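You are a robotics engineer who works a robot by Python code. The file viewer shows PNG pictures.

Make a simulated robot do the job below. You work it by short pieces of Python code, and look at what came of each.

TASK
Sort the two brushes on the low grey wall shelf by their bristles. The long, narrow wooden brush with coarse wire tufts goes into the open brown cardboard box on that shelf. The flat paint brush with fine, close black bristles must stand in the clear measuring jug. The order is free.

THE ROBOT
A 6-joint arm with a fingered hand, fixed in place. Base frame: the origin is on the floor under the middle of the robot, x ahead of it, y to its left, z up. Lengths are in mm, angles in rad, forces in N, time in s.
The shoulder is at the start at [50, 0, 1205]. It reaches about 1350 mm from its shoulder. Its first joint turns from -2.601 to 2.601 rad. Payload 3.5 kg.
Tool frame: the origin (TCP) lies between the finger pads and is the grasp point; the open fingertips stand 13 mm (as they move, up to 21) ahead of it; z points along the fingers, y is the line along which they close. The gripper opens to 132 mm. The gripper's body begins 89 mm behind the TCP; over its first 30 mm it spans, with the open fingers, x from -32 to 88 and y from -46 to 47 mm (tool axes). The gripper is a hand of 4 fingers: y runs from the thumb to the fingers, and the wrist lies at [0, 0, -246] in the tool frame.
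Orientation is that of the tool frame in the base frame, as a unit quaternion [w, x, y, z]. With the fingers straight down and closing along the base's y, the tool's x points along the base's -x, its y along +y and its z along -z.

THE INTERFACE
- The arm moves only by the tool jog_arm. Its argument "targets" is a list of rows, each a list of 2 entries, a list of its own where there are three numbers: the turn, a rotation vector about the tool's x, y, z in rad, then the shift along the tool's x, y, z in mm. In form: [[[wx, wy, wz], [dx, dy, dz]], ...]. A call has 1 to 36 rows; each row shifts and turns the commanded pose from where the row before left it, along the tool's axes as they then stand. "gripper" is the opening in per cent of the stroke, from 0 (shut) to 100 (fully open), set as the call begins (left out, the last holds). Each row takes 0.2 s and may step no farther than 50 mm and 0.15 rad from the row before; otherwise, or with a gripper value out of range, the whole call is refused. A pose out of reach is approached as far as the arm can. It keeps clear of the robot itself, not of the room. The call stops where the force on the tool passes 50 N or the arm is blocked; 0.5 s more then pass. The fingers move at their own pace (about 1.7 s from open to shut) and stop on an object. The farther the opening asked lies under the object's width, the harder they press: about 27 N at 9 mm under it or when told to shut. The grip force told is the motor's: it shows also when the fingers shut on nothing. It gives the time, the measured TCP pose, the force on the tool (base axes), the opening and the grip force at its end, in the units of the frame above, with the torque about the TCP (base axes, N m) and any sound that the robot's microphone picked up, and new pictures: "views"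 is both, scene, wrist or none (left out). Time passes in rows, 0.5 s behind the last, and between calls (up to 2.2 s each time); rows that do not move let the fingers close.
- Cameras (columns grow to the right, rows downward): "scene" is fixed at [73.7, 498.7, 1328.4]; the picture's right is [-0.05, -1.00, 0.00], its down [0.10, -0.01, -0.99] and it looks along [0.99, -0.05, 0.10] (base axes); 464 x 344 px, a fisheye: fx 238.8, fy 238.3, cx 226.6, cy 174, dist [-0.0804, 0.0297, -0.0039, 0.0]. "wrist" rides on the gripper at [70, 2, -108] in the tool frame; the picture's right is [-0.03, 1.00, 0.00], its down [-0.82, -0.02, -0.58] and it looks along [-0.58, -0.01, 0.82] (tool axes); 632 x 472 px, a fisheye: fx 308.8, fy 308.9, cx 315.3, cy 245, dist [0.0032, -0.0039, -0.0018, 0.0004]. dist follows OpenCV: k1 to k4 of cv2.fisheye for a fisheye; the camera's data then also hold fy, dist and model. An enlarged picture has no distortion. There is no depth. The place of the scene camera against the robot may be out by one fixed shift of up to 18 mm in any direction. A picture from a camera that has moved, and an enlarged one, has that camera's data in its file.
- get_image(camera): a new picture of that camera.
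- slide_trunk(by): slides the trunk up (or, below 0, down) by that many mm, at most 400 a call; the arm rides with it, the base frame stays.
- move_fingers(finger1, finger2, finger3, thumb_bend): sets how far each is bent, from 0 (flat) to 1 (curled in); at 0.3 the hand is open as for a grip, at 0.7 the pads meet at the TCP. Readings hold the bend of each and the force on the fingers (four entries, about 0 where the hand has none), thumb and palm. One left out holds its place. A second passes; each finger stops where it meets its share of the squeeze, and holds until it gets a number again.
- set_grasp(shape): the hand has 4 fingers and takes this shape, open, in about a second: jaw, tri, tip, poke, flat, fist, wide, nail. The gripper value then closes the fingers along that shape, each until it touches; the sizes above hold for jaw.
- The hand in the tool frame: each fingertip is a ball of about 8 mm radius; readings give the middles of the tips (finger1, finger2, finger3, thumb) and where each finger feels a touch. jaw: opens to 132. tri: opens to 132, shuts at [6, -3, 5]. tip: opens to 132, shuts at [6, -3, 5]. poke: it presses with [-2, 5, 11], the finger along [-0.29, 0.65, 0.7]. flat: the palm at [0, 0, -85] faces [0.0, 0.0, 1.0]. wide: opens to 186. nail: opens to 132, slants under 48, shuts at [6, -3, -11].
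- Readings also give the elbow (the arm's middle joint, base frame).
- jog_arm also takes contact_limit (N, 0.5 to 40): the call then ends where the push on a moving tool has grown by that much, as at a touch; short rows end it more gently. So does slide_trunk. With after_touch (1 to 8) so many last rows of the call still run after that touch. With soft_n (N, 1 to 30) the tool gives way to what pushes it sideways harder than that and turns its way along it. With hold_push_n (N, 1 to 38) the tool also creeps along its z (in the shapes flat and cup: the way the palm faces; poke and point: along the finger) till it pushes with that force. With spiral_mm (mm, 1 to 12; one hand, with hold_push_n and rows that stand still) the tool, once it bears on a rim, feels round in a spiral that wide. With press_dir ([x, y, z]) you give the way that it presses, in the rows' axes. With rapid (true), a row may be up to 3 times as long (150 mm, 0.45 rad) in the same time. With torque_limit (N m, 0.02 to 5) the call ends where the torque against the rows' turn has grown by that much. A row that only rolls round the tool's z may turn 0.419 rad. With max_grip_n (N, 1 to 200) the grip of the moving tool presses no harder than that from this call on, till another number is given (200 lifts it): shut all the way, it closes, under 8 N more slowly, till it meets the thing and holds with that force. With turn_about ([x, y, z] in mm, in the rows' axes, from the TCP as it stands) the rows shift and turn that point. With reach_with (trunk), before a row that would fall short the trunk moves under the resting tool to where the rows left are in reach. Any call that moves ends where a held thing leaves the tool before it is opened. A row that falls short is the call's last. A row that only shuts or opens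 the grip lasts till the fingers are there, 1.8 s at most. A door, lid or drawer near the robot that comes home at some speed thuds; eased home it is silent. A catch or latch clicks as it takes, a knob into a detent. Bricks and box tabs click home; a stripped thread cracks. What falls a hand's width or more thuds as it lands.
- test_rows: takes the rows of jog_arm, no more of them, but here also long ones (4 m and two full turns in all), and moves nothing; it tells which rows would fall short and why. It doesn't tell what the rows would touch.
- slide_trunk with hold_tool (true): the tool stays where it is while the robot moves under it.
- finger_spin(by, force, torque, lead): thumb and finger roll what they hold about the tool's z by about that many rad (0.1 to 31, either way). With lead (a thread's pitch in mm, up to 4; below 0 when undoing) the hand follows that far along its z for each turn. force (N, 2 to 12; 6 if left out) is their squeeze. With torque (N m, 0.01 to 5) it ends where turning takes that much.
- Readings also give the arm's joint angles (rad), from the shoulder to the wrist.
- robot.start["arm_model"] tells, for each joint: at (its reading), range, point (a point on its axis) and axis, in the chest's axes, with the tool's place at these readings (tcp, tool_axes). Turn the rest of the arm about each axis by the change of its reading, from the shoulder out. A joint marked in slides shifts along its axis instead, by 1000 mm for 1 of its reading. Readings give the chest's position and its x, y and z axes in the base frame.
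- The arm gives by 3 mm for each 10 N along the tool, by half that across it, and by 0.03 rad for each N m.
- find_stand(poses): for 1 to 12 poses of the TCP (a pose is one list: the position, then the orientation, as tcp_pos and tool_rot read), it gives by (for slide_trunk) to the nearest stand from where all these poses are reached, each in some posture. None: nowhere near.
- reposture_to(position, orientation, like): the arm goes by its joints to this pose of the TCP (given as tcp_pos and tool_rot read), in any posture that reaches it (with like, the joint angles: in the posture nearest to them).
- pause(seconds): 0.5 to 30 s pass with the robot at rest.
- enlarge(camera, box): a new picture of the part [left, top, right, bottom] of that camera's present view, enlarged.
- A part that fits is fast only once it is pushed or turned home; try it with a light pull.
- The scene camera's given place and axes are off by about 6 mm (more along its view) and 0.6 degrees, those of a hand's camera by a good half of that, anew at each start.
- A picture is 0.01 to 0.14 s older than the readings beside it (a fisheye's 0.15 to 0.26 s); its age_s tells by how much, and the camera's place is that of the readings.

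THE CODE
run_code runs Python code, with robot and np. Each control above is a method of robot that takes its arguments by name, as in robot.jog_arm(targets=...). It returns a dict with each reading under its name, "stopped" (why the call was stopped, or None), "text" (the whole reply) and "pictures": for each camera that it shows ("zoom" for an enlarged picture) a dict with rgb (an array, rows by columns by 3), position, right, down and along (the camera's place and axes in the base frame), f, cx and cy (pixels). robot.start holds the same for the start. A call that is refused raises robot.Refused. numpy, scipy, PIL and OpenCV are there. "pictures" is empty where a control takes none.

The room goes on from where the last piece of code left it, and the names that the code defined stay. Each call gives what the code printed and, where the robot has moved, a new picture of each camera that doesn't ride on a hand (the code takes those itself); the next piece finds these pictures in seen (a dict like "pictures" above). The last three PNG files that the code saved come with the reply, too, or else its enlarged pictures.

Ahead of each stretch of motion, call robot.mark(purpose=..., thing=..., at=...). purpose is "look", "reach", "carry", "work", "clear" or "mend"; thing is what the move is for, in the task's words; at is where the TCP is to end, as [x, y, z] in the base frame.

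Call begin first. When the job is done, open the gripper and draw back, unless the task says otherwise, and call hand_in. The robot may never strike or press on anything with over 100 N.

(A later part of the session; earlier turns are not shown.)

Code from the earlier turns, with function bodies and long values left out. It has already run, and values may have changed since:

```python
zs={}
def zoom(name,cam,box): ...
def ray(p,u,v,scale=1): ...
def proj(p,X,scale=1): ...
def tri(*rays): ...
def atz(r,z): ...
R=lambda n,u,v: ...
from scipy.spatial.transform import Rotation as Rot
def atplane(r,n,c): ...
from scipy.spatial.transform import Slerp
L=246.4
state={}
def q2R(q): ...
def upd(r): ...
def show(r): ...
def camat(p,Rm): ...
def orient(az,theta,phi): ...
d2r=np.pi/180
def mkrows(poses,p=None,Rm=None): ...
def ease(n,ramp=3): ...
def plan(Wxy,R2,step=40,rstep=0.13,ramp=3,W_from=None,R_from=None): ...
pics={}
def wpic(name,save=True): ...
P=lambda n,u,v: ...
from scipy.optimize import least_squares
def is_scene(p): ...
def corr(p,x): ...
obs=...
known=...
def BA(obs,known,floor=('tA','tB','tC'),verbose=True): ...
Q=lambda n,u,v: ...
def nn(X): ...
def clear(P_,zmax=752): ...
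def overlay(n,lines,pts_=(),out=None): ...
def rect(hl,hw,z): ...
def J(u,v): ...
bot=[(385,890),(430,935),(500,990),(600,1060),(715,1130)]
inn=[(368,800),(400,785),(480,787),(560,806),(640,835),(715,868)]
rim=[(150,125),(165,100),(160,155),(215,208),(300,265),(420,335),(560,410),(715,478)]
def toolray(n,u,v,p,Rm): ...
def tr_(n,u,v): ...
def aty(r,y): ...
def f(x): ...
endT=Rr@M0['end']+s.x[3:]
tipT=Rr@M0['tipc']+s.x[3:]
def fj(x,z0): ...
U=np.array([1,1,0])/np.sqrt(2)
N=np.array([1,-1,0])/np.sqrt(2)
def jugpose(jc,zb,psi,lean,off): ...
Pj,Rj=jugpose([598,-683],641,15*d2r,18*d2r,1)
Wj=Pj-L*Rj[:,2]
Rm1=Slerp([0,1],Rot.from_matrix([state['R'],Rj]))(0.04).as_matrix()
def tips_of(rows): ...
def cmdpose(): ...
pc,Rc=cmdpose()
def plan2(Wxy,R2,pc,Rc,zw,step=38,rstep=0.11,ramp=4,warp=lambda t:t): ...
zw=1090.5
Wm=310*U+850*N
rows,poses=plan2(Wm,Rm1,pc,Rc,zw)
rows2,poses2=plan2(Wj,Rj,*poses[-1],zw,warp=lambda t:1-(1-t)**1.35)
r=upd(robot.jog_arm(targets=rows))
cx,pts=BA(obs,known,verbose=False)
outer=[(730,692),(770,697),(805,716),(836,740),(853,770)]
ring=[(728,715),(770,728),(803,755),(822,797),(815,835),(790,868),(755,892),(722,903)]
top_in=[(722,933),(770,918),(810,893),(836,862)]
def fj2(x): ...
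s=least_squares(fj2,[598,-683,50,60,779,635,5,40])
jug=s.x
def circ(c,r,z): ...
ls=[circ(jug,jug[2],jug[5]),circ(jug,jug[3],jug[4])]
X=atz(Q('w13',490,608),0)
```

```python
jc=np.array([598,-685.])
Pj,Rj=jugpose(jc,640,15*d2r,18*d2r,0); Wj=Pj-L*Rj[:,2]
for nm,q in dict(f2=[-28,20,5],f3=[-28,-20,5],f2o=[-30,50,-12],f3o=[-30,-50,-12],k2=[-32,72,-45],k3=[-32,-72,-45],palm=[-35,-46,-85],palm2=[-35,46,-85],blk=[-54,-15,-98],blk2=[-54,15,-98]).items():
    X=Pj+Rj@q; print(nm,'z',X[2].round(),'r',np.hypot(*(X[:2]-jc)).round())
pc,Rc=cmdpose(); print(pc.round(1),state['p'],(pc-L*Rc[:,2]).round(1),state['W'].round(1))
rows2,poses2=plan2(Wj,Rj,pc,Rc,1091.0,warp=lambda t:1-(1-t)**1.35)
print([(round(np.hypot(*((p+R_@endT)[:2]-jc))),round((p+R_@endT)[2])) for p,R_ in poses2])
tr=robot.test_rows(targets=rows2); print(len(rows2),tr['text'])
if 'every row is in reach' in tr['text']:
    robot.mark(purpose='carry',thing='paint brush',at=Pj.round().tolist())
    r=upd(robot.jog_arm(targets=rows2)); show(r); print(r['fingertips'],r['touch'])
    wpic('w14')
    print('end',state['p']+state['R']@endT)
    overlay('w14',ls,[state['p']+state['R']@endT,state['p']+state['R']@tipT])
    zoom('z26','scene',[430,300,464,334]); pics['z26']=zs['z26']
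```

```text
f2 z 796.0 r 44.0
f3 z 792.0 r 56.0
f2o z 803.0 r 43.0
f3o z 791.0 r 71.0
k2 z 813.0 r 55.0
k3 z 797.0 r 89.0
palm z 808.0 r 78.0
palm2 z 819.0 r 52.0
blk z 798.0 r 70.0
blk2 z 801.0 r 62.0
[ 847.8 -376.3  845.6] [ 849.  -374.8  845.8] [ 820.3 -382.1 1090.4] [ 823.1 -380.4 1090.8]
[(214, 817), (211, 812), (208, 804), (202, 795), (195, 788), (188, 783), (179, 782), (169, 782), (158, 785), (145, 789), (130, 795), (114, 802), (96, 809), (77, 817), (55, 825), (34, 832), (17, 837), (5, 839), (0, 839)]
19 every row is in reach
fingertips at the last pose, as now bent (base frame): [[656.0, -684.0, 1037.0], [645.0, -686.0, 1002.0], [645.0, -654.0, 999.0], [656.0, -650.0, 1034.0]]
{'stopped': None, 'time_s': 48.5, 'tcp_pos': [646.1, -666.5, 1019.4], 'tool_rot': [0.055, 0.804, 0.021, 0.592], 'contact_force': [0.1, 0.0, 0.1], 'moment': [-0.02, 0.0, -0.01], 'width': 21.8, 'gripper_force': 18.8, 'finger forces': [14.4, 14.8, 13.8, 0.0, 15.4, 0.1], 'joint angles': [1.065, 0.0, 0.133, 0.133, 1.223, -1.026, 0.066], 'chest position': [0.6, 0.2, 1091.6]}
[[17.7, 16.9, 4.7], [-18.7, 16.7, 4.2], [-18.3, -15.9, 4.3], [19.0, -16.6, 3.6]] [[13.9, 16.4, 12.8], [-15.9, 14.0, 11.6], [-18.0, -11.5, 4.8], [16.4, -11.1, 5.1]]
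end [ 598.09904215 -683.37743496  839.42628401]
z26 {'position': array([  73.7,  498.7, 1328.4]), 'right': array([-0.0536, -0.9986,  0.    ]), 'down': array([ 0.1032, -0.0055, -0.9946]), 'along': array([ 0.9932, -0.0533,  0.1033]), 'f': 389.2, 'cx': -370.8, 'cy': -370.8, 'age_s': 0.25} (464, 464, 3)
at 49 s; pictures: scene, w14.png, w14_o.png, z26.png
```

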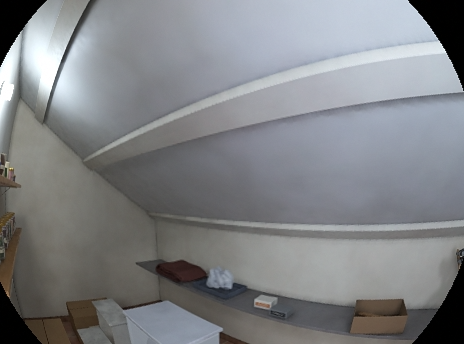

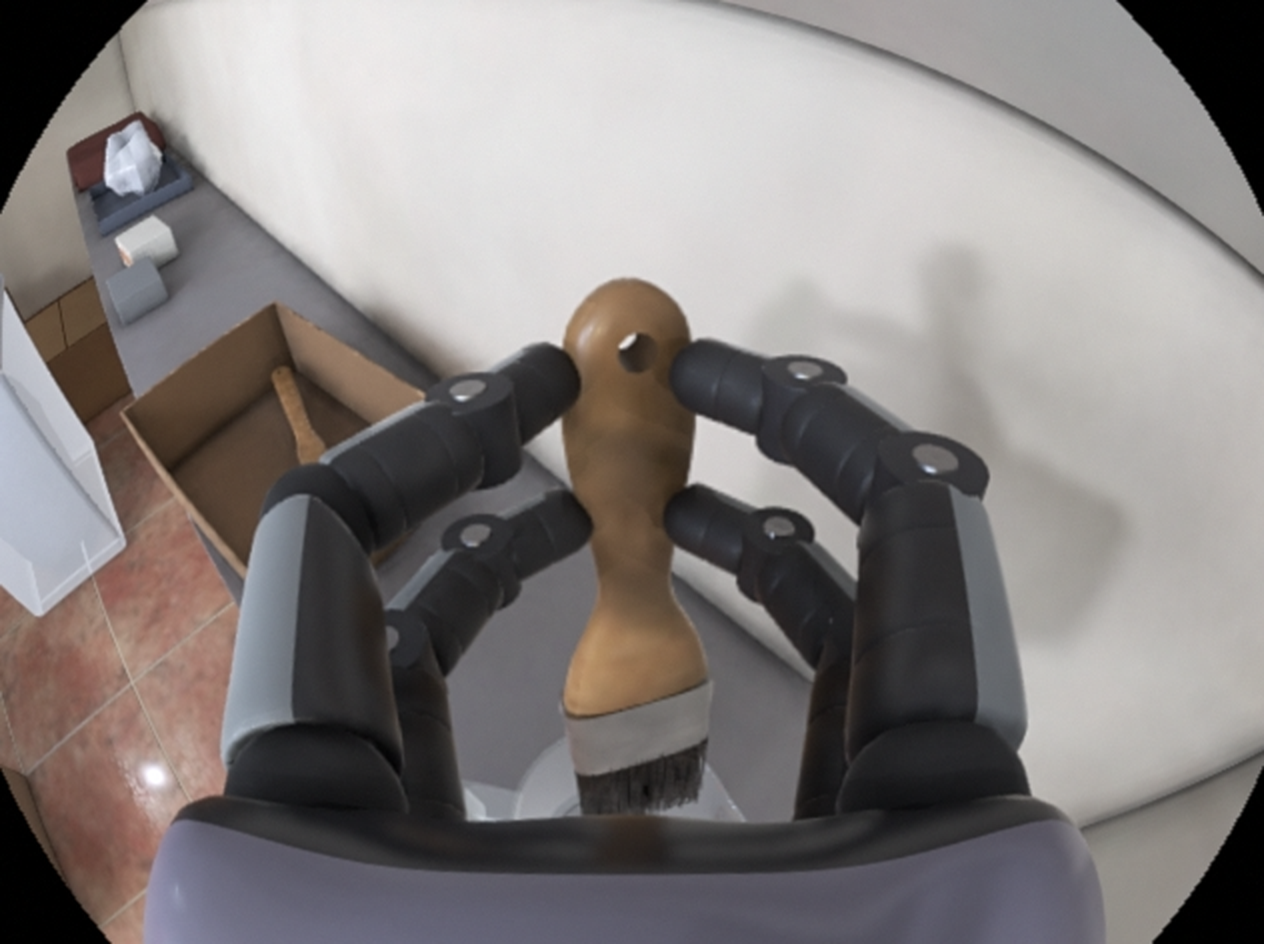

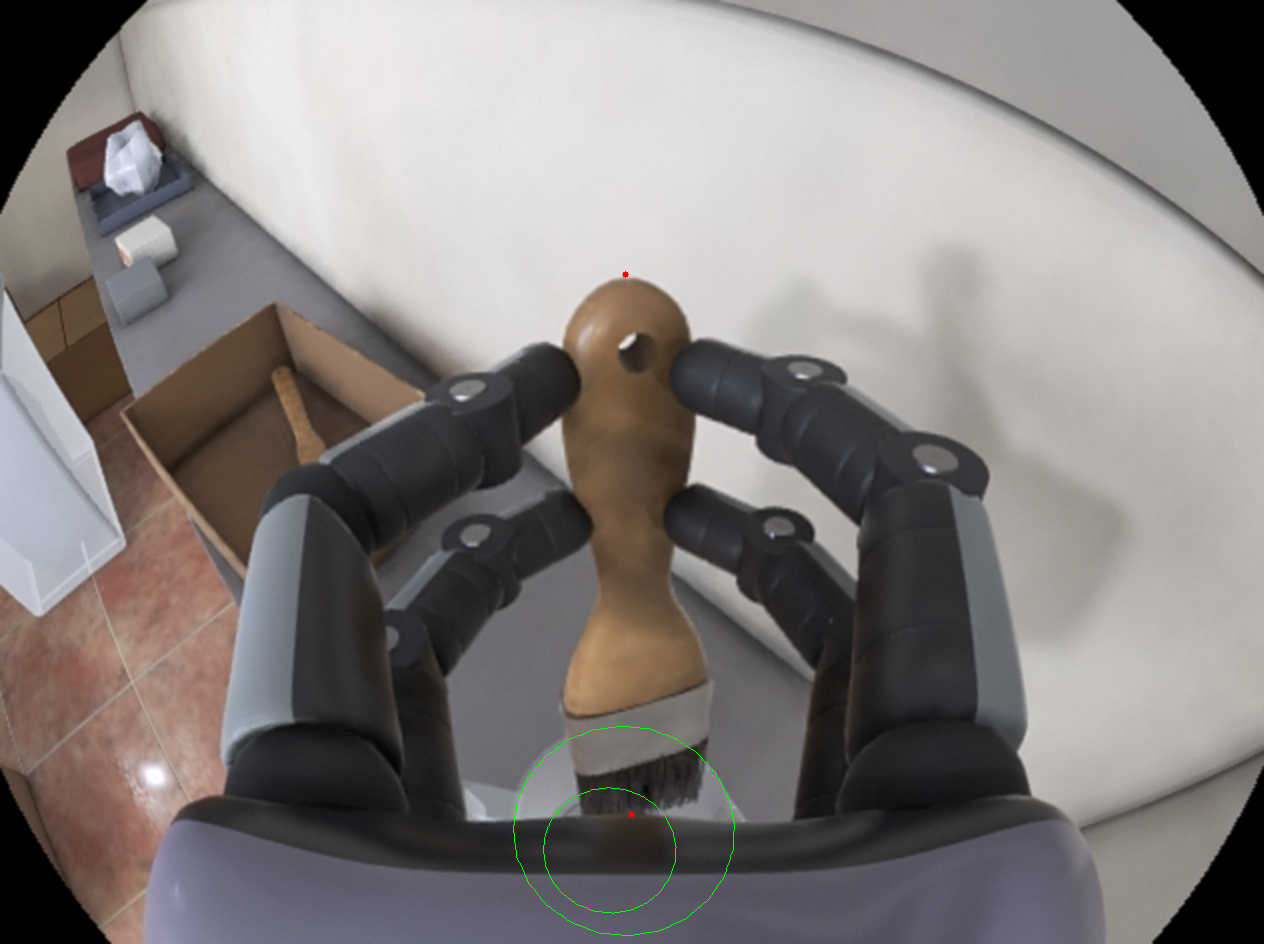

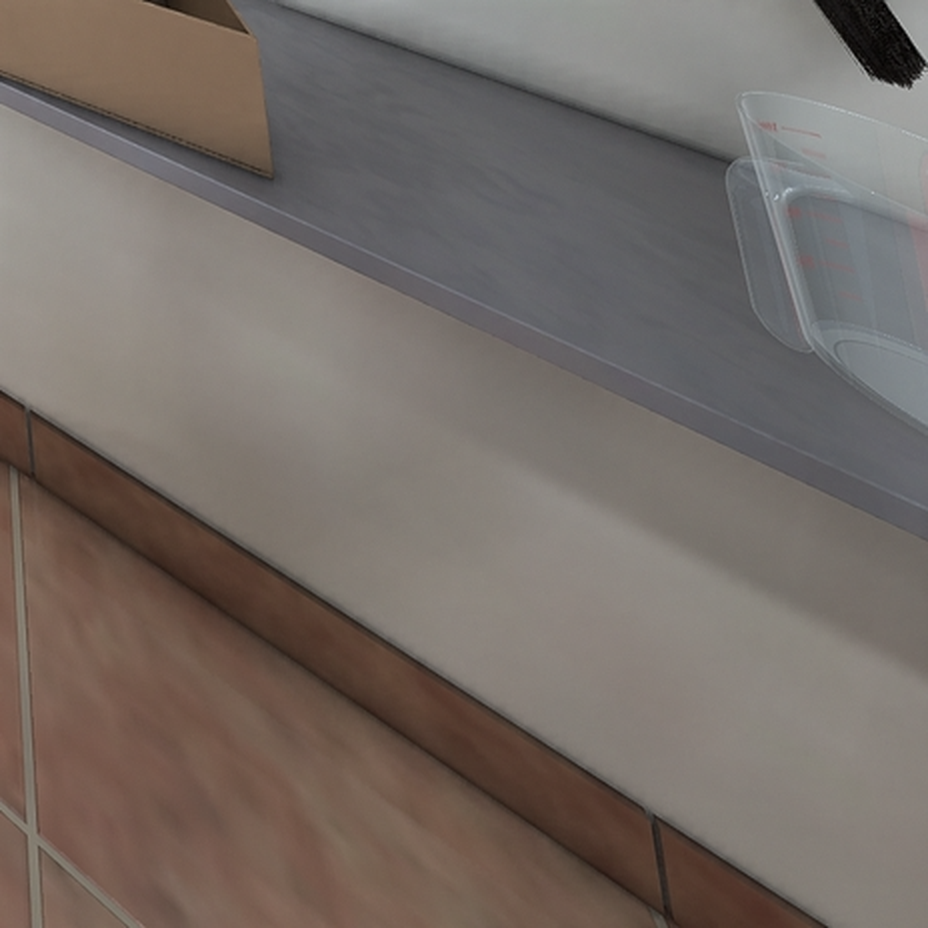

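```python
print(proj(corr(pics['z26'],cx),state['p']+state['R']@endT,2))
r=upd(robot.slide_trunk(by=-172)); show(r); print('end',state['p']+state['R']@endT)
wpic('w15',save=False); overlay('w15',ls,[state['p']+state['R']@endT,state['p']+state['R']@tipT])
zoom('z27','scene',[430,300,464,334]); pics['z27']=zs['z27']
```

```text
[899.05722084  77.72607989]
{'stopped': None, 'time_s': 50.8, 'tcp_pos': [647.1, -667.6, 845.9], 'tool_rot': [0.056, 0.804, 0.021, 0.592], 'contact_force': [-0.1, -0.4, -0.5], 'moment': [0.02, -0.01, -0.02], 'width': 21.9, 'gripper_force': 18.0, 'finger forces': [15.6, 14.6, 14.2, 0.0, 15.8, 0.1], 'joint angles': [1.065, 0.0, 0.133, 0.133, 1.222, -1.026, 0.066], 'chest position': [0.9, -0.3, 918.9]}
end [ 599.08648506 -684.70987857  665.95158336]
z27 {'position': array([  73.7,  498.7, 1328.4]), 'right': array([-0.0536, -0.9986,  0.    ]), 'down': array([ 0.1032, -0.0055, -0.9946]), 'along': array([ 0.9932, -0.0533,  0.1033]), 'f': 389.2, 'cx': -370.8, 'cy': -370.8, 'age_s': 0.248} (464, 464, 3)
at 51 s; pictures: scene, w15_o.png, z27.png
```

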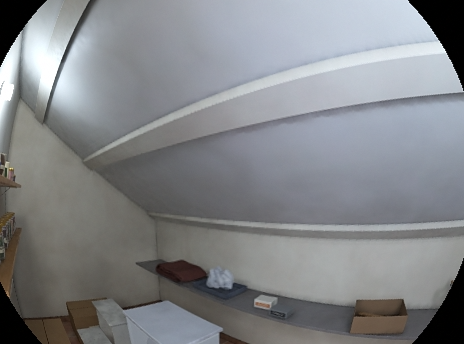

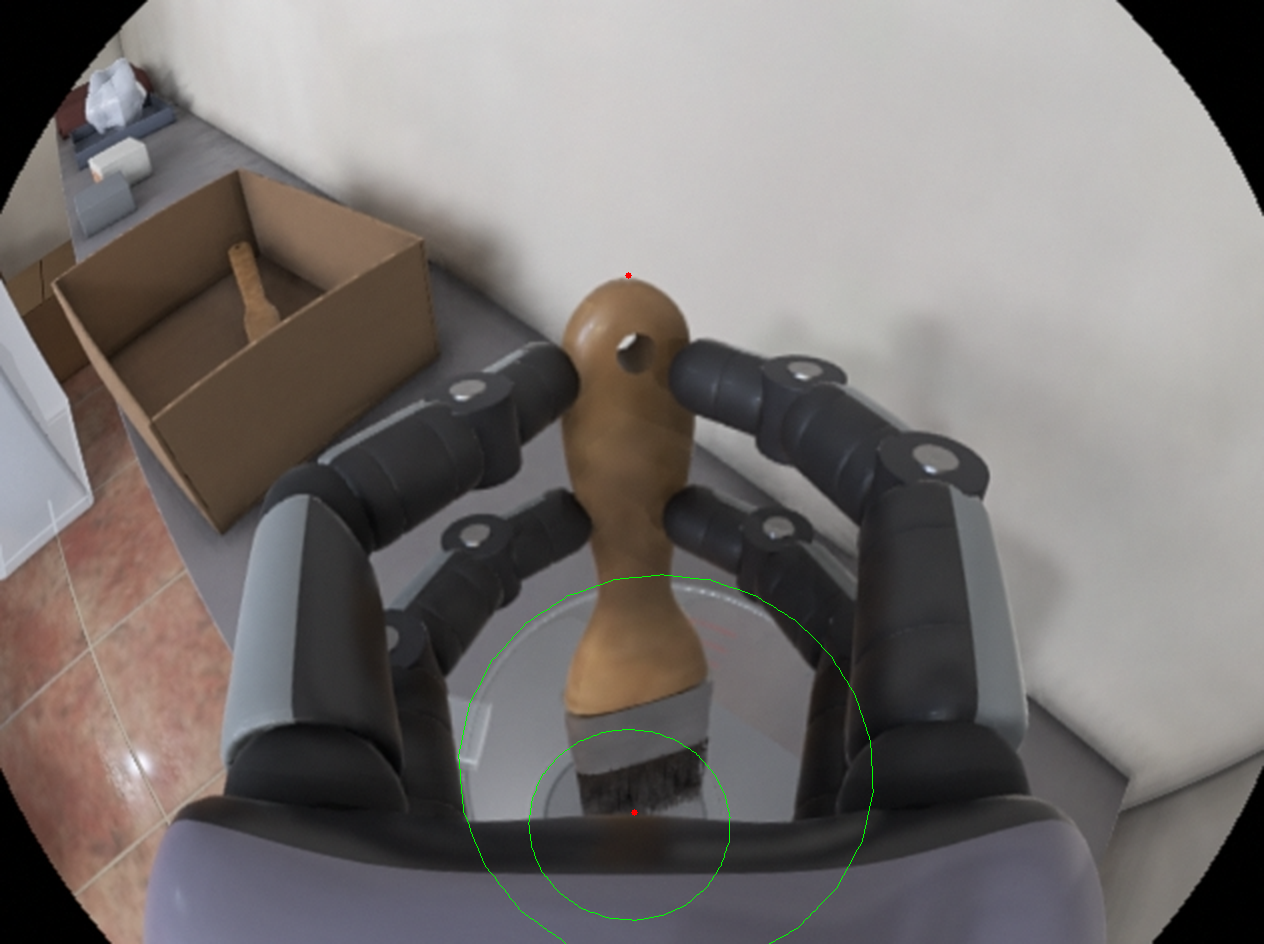

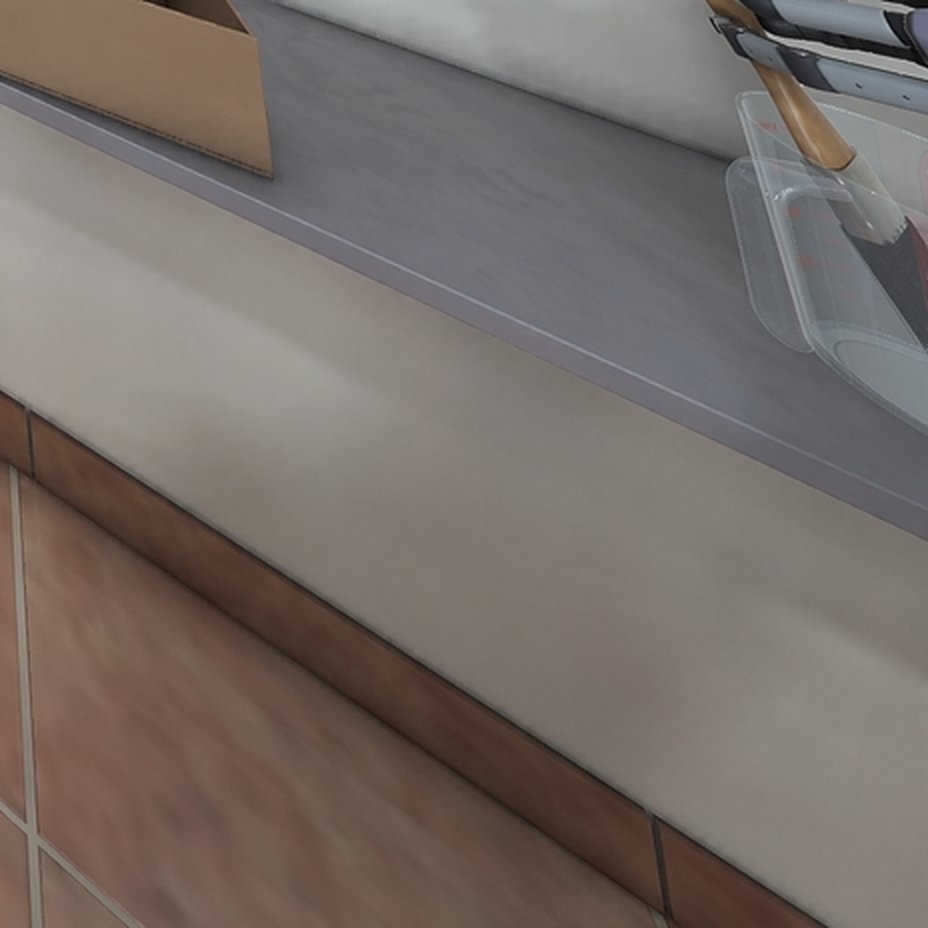

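```python
r=upd(robot.slide_trunk(by=-27,contact_limit=2)); print(r['text']); print('end',state['p']+state['R']@endT)
wpic('w16')
zoom('z28','scene',[430,300,464,334]); pics['z28']=zs['z28']
```

```text
time_s: 53.4
tcp_pos: [646.2, -668.0, 821.0]
tool_rot: [0.056, 0.804, 0.021, 0.592]
contact_force: [0.0, 0.0, 1.0]
moment: [0.01, 0.01, 0.01]
width: 21.9
gripper_force: 17.4
shape: jaw
bend: [0.65, 0.66, 0.66, 0.64]
finger forces: [15.9, 14.8, 14.5, 0.1, 15.9, 0.0]
fingertips: [[17.7, 17.1, 4.4], [-18.7, 16.7, 4.2], [-18.3, -15.9, 4.3], [19.0, -16.6, 3.6]]
touch: [[14.3, 16.0, 13.0], [-16.7, 13.2, 10.9], [-18.0, -11.1, 6.0], [15.9, -13.6, 5.9]]
joint angles: [1.065, 0.0, 0.133, 0.133, 1.22, -1.026, 0.066]
elbow: [361.8, -563.5, 892.8]
trunk travel left (down, up): [-558.0, 412.0]
chest position: [1.2, 0.9, 893.2]
chest axes: [[1.0, 0.0, 0.0], [0.0, 1.0, -0.0001], [0.0, 0.0001, 1.0]]
stopped: the force on the tool changed by as much as was asked; the commanded pose is now the measured one
end [ 598.18648506 -685.10987857  641.05158336]
z28 {'position': array([  73.7,  498.7, 1328.4]), 'right': array([-0.0536, -0.9986,  0.    ]), 'down': array([ 0.1032, -0.0055, -0.9946]), 'along': array([ 0.9932, -0.0533,  0.1033]), 'f': 389.2, 'cx': -370.8, 'cy': -370.8, 'age_s': 0.249} (464, 464, 3)
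at 53 s; pictures: scene, w16.png, z28.png
```

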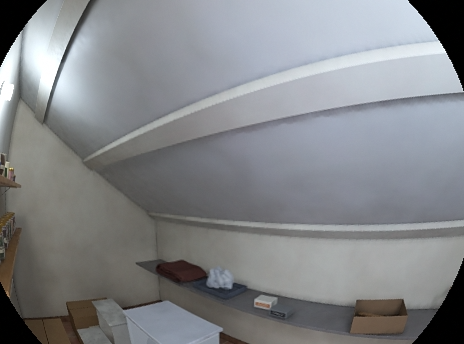

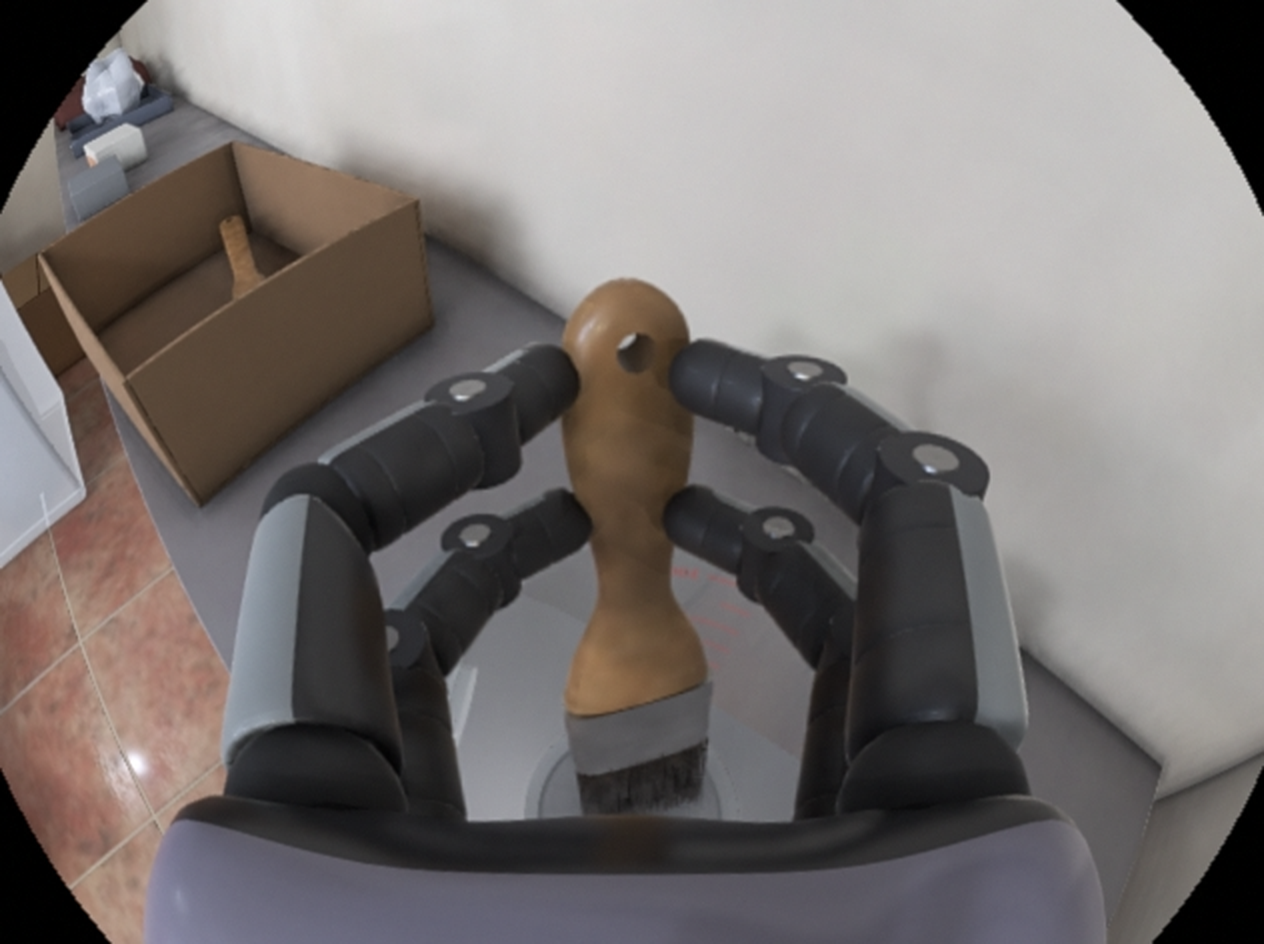

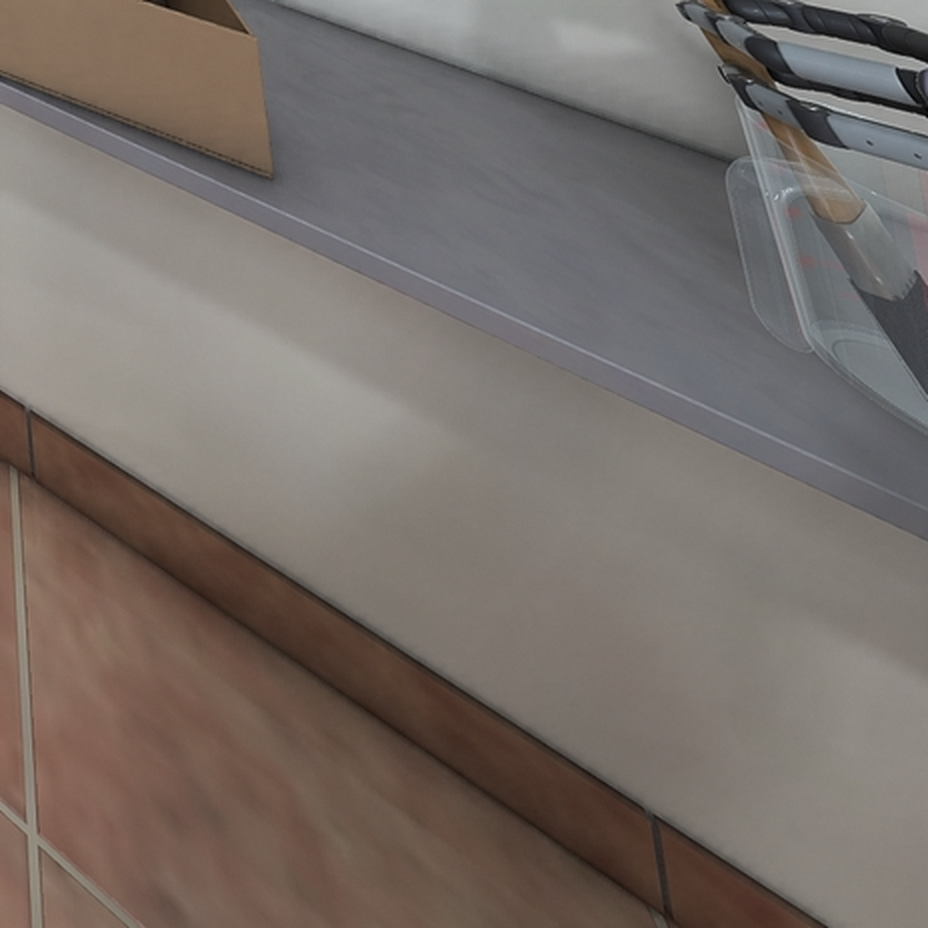

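```python
robot.mark(purpose='clear',thing='paint brush',at=[646,-668,941])
r=upd(robot.jog_arm(targets=[[[0,0,0],[0,0,0]]],gripper=45)); show(r)
wpic('w17')
zoom('z29','scene',[430,300,464,334]); pics['z29']=zs['z29']
```

```text
{'stopped': None, 'time_s': 54.9, 'tcp_pos': [646.1, -668.0, 820.8], 'tool_rot': [0.055, 0.804, 0.022, 0.592], 'contact_force': [-0.4, -0.4, 0.5], 'moment': [-0.01, 0.01, -0.03], 'width': 58.2, 'gripper_force': 0.1, 'finger forces': [0.1, 0.0, 0.0, 0.0, 0.1, 0.0], 'joint angles': [1.065, 0.0, 0.133, 0.133, 1.22, -1.026, 0.066], 'chest position': [1.2, 0.8, 893.2]}
z29 {'position': array([  73.7,  498.7, 1328.4]), 'right': array([-0.0536, -0.9986,  0.    ]), 'down': array([ 0.1032, -0.0055, -0.9946]), 'along': array([ 0.9932, -0.0533,  0.1033]), 'f': 389.2, 'cx': -370.8, 'cy': -370.8, 'age_s': 0.237} (464, 464, 3)
at 55 s; pictures: scene, w17.png, z29.png
```

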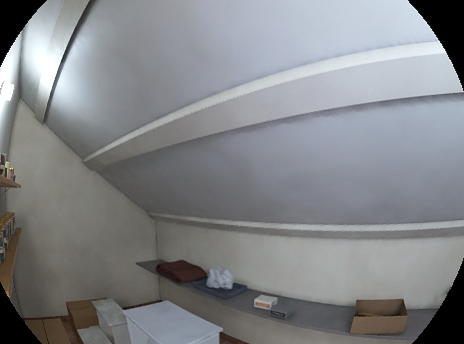

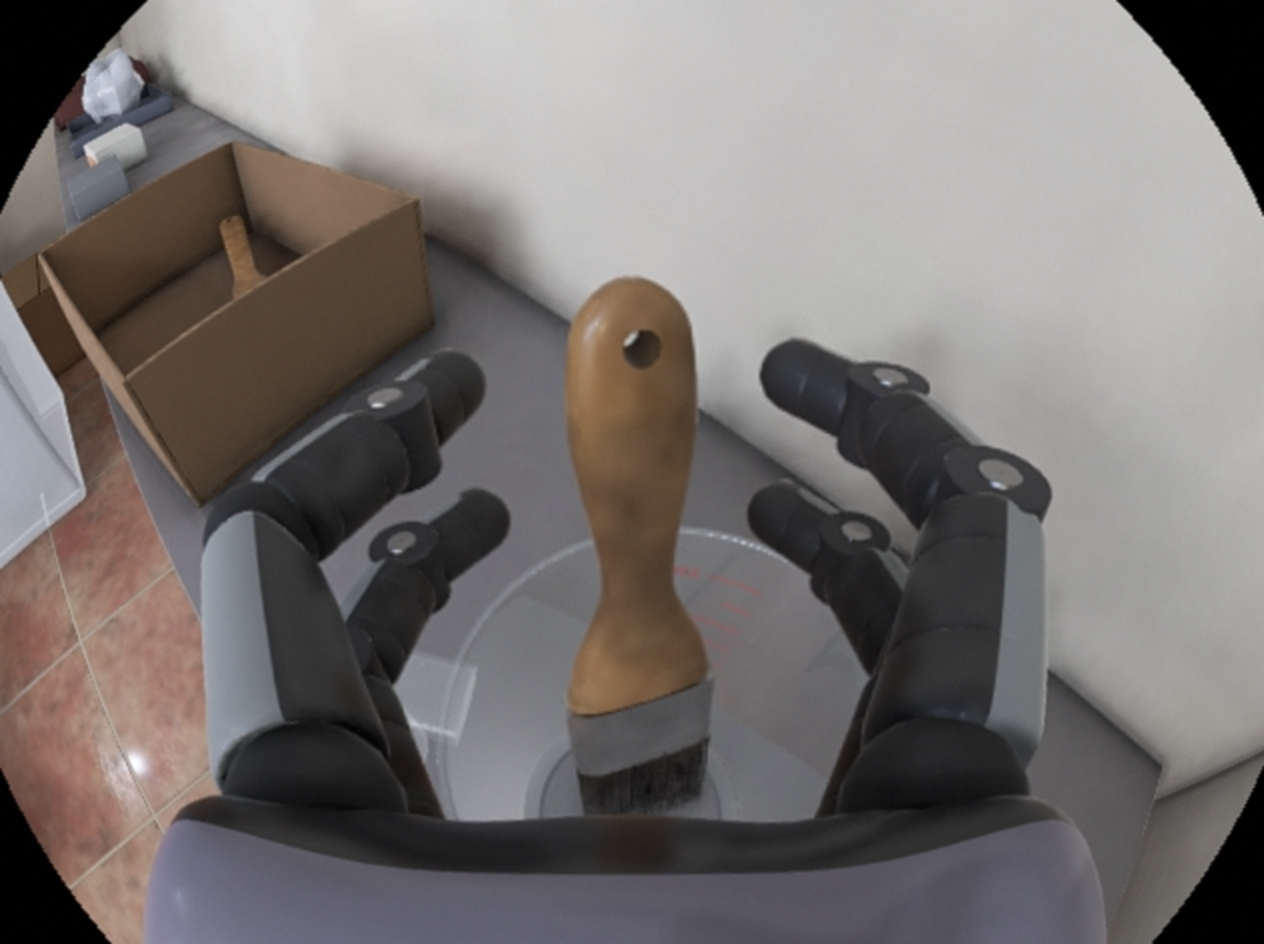

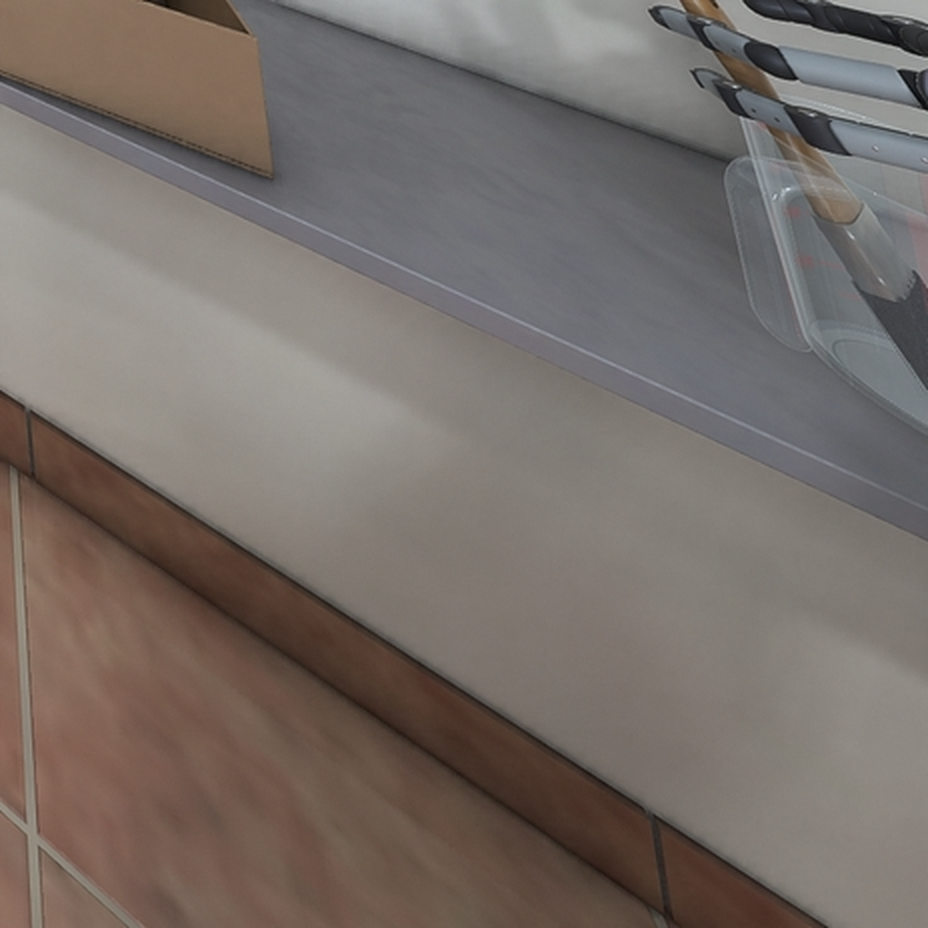

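```python
robot.mark(purpose='clear',thing='paint brush',at=[646,-668,1001])
r=upd(robot.slide_trunk(by=180)); show(r)
wpic('w18')
zoom('z30','scene',[430,300,464,334]); pics['z30']=zs['z30']
zoom('z31','scene',[240,230,464,344])
```

```text
{'stopped': None, 'time_s': 57.3, 'tcp_pos': [645.8, -668.4, 1000.6], 'tool_rot': [0.056, 0.804, 0.021, 0.591], 'contact_force': [-0.4, -0.4, 0.6], 'moment': [0.01, -0.01, 0.03], 'width': 58.7, 'gripper_force': 0.0, 'finger forces': [0.1, 0.0, 0.0, 0.0, 0.0, 0.0], 'joint angles': [1.065, 0.0, 0.133, 0.133, 1.218, -1.028, 0.068], 'chest position': [-0.5, -0.3, 1075.7]}
z30 {'position': array([  73.7,  498.7, 1328.4]), 'right': array([-0.0536, -0.9986,  0.    ]), 'down': array([ 0.1032, -0.0055, -0.9946]), 'along': array([ 0.9932, -0.0533,  0.1033]), 'f': 389.2, 'cx': -370.8, 'cy': -370.8, 'age_s': 0.248} (464, 464, 3)
z31 {'position': array([  73.7,  498.7, 1328.4]), 'right': array([-0.0536, -0.9986,  0.    ]), 'down': array([ 0.1032, -0.0055, -0.9946]), 'along': array([ 0.9932, -0.0533,  0.1033]), 'f': 222.3, 'cx': -13.0, 'cy': -13.0, 'age_s': 0.248} (464, 464, 3)
at 57 s; pictures: scene, w18.png, z30.png, z31.png
```

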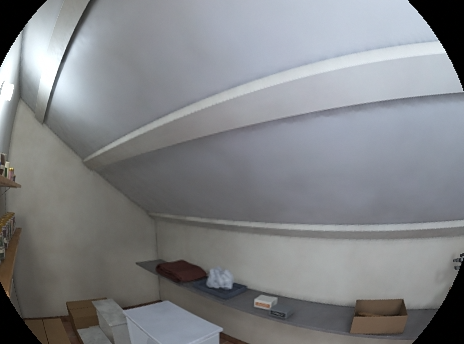

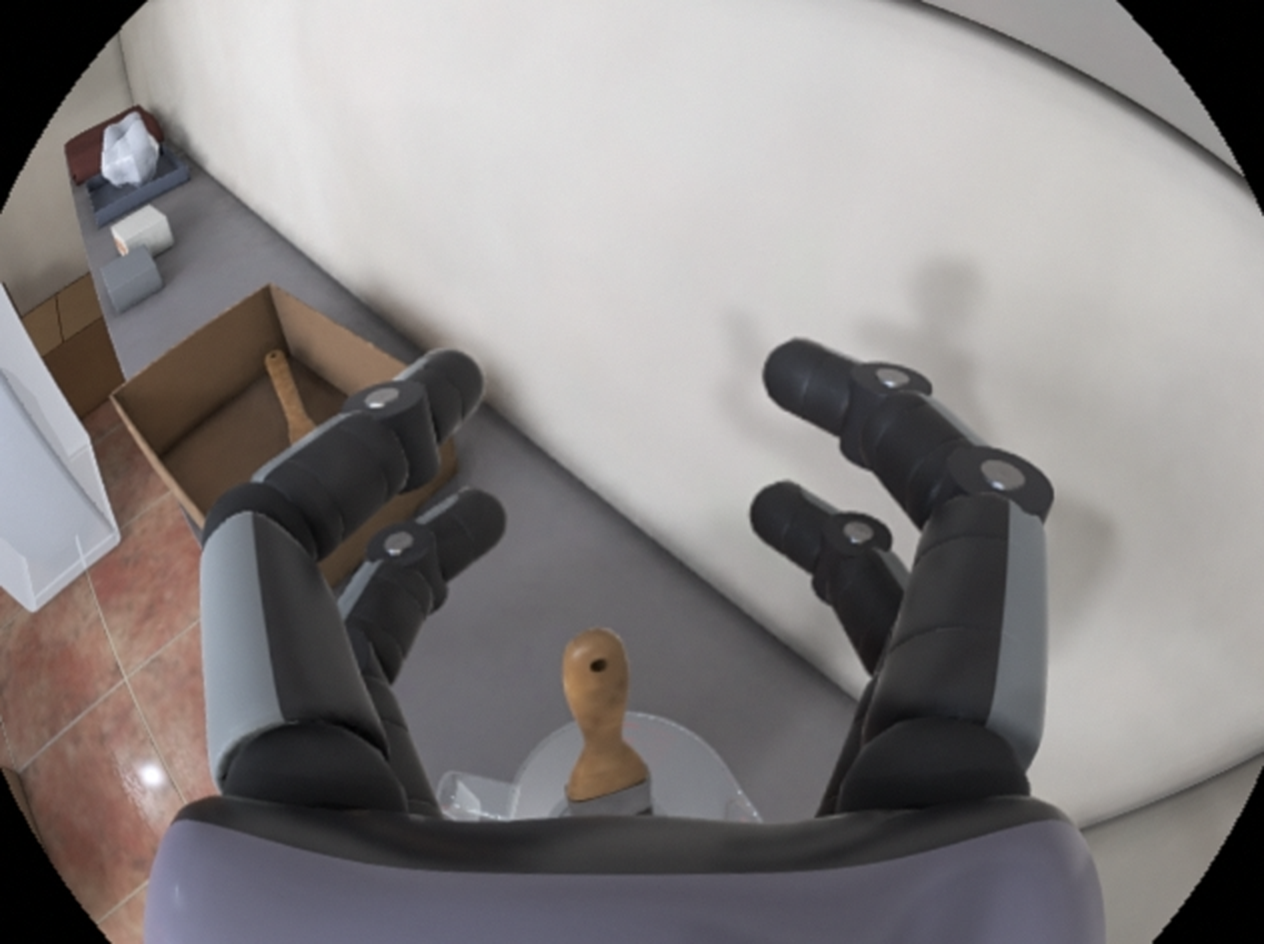

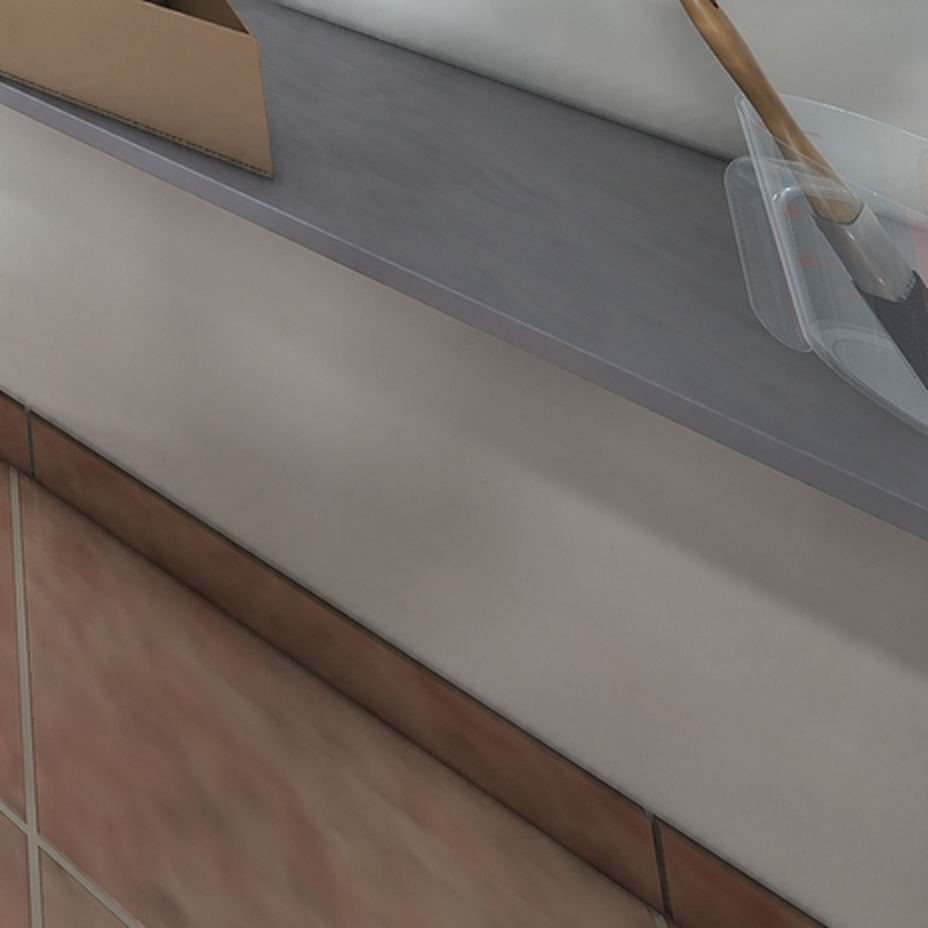

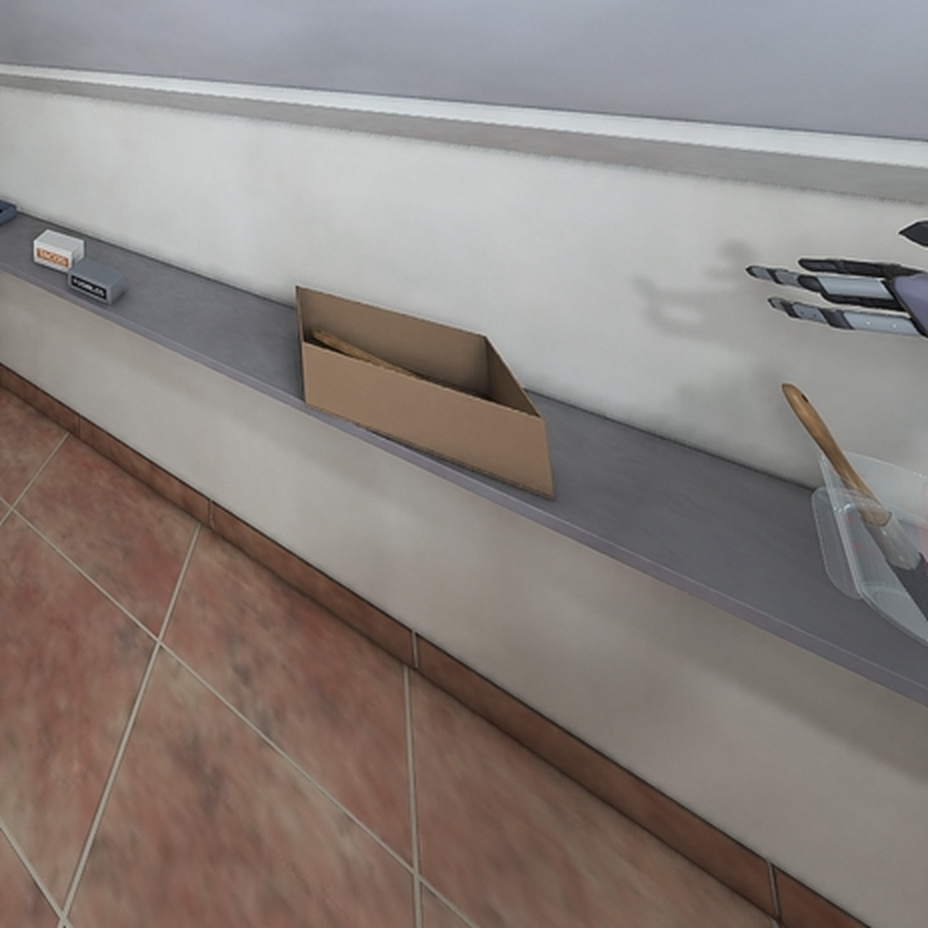

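Request:
hand_in()

```text
Handed in.
```

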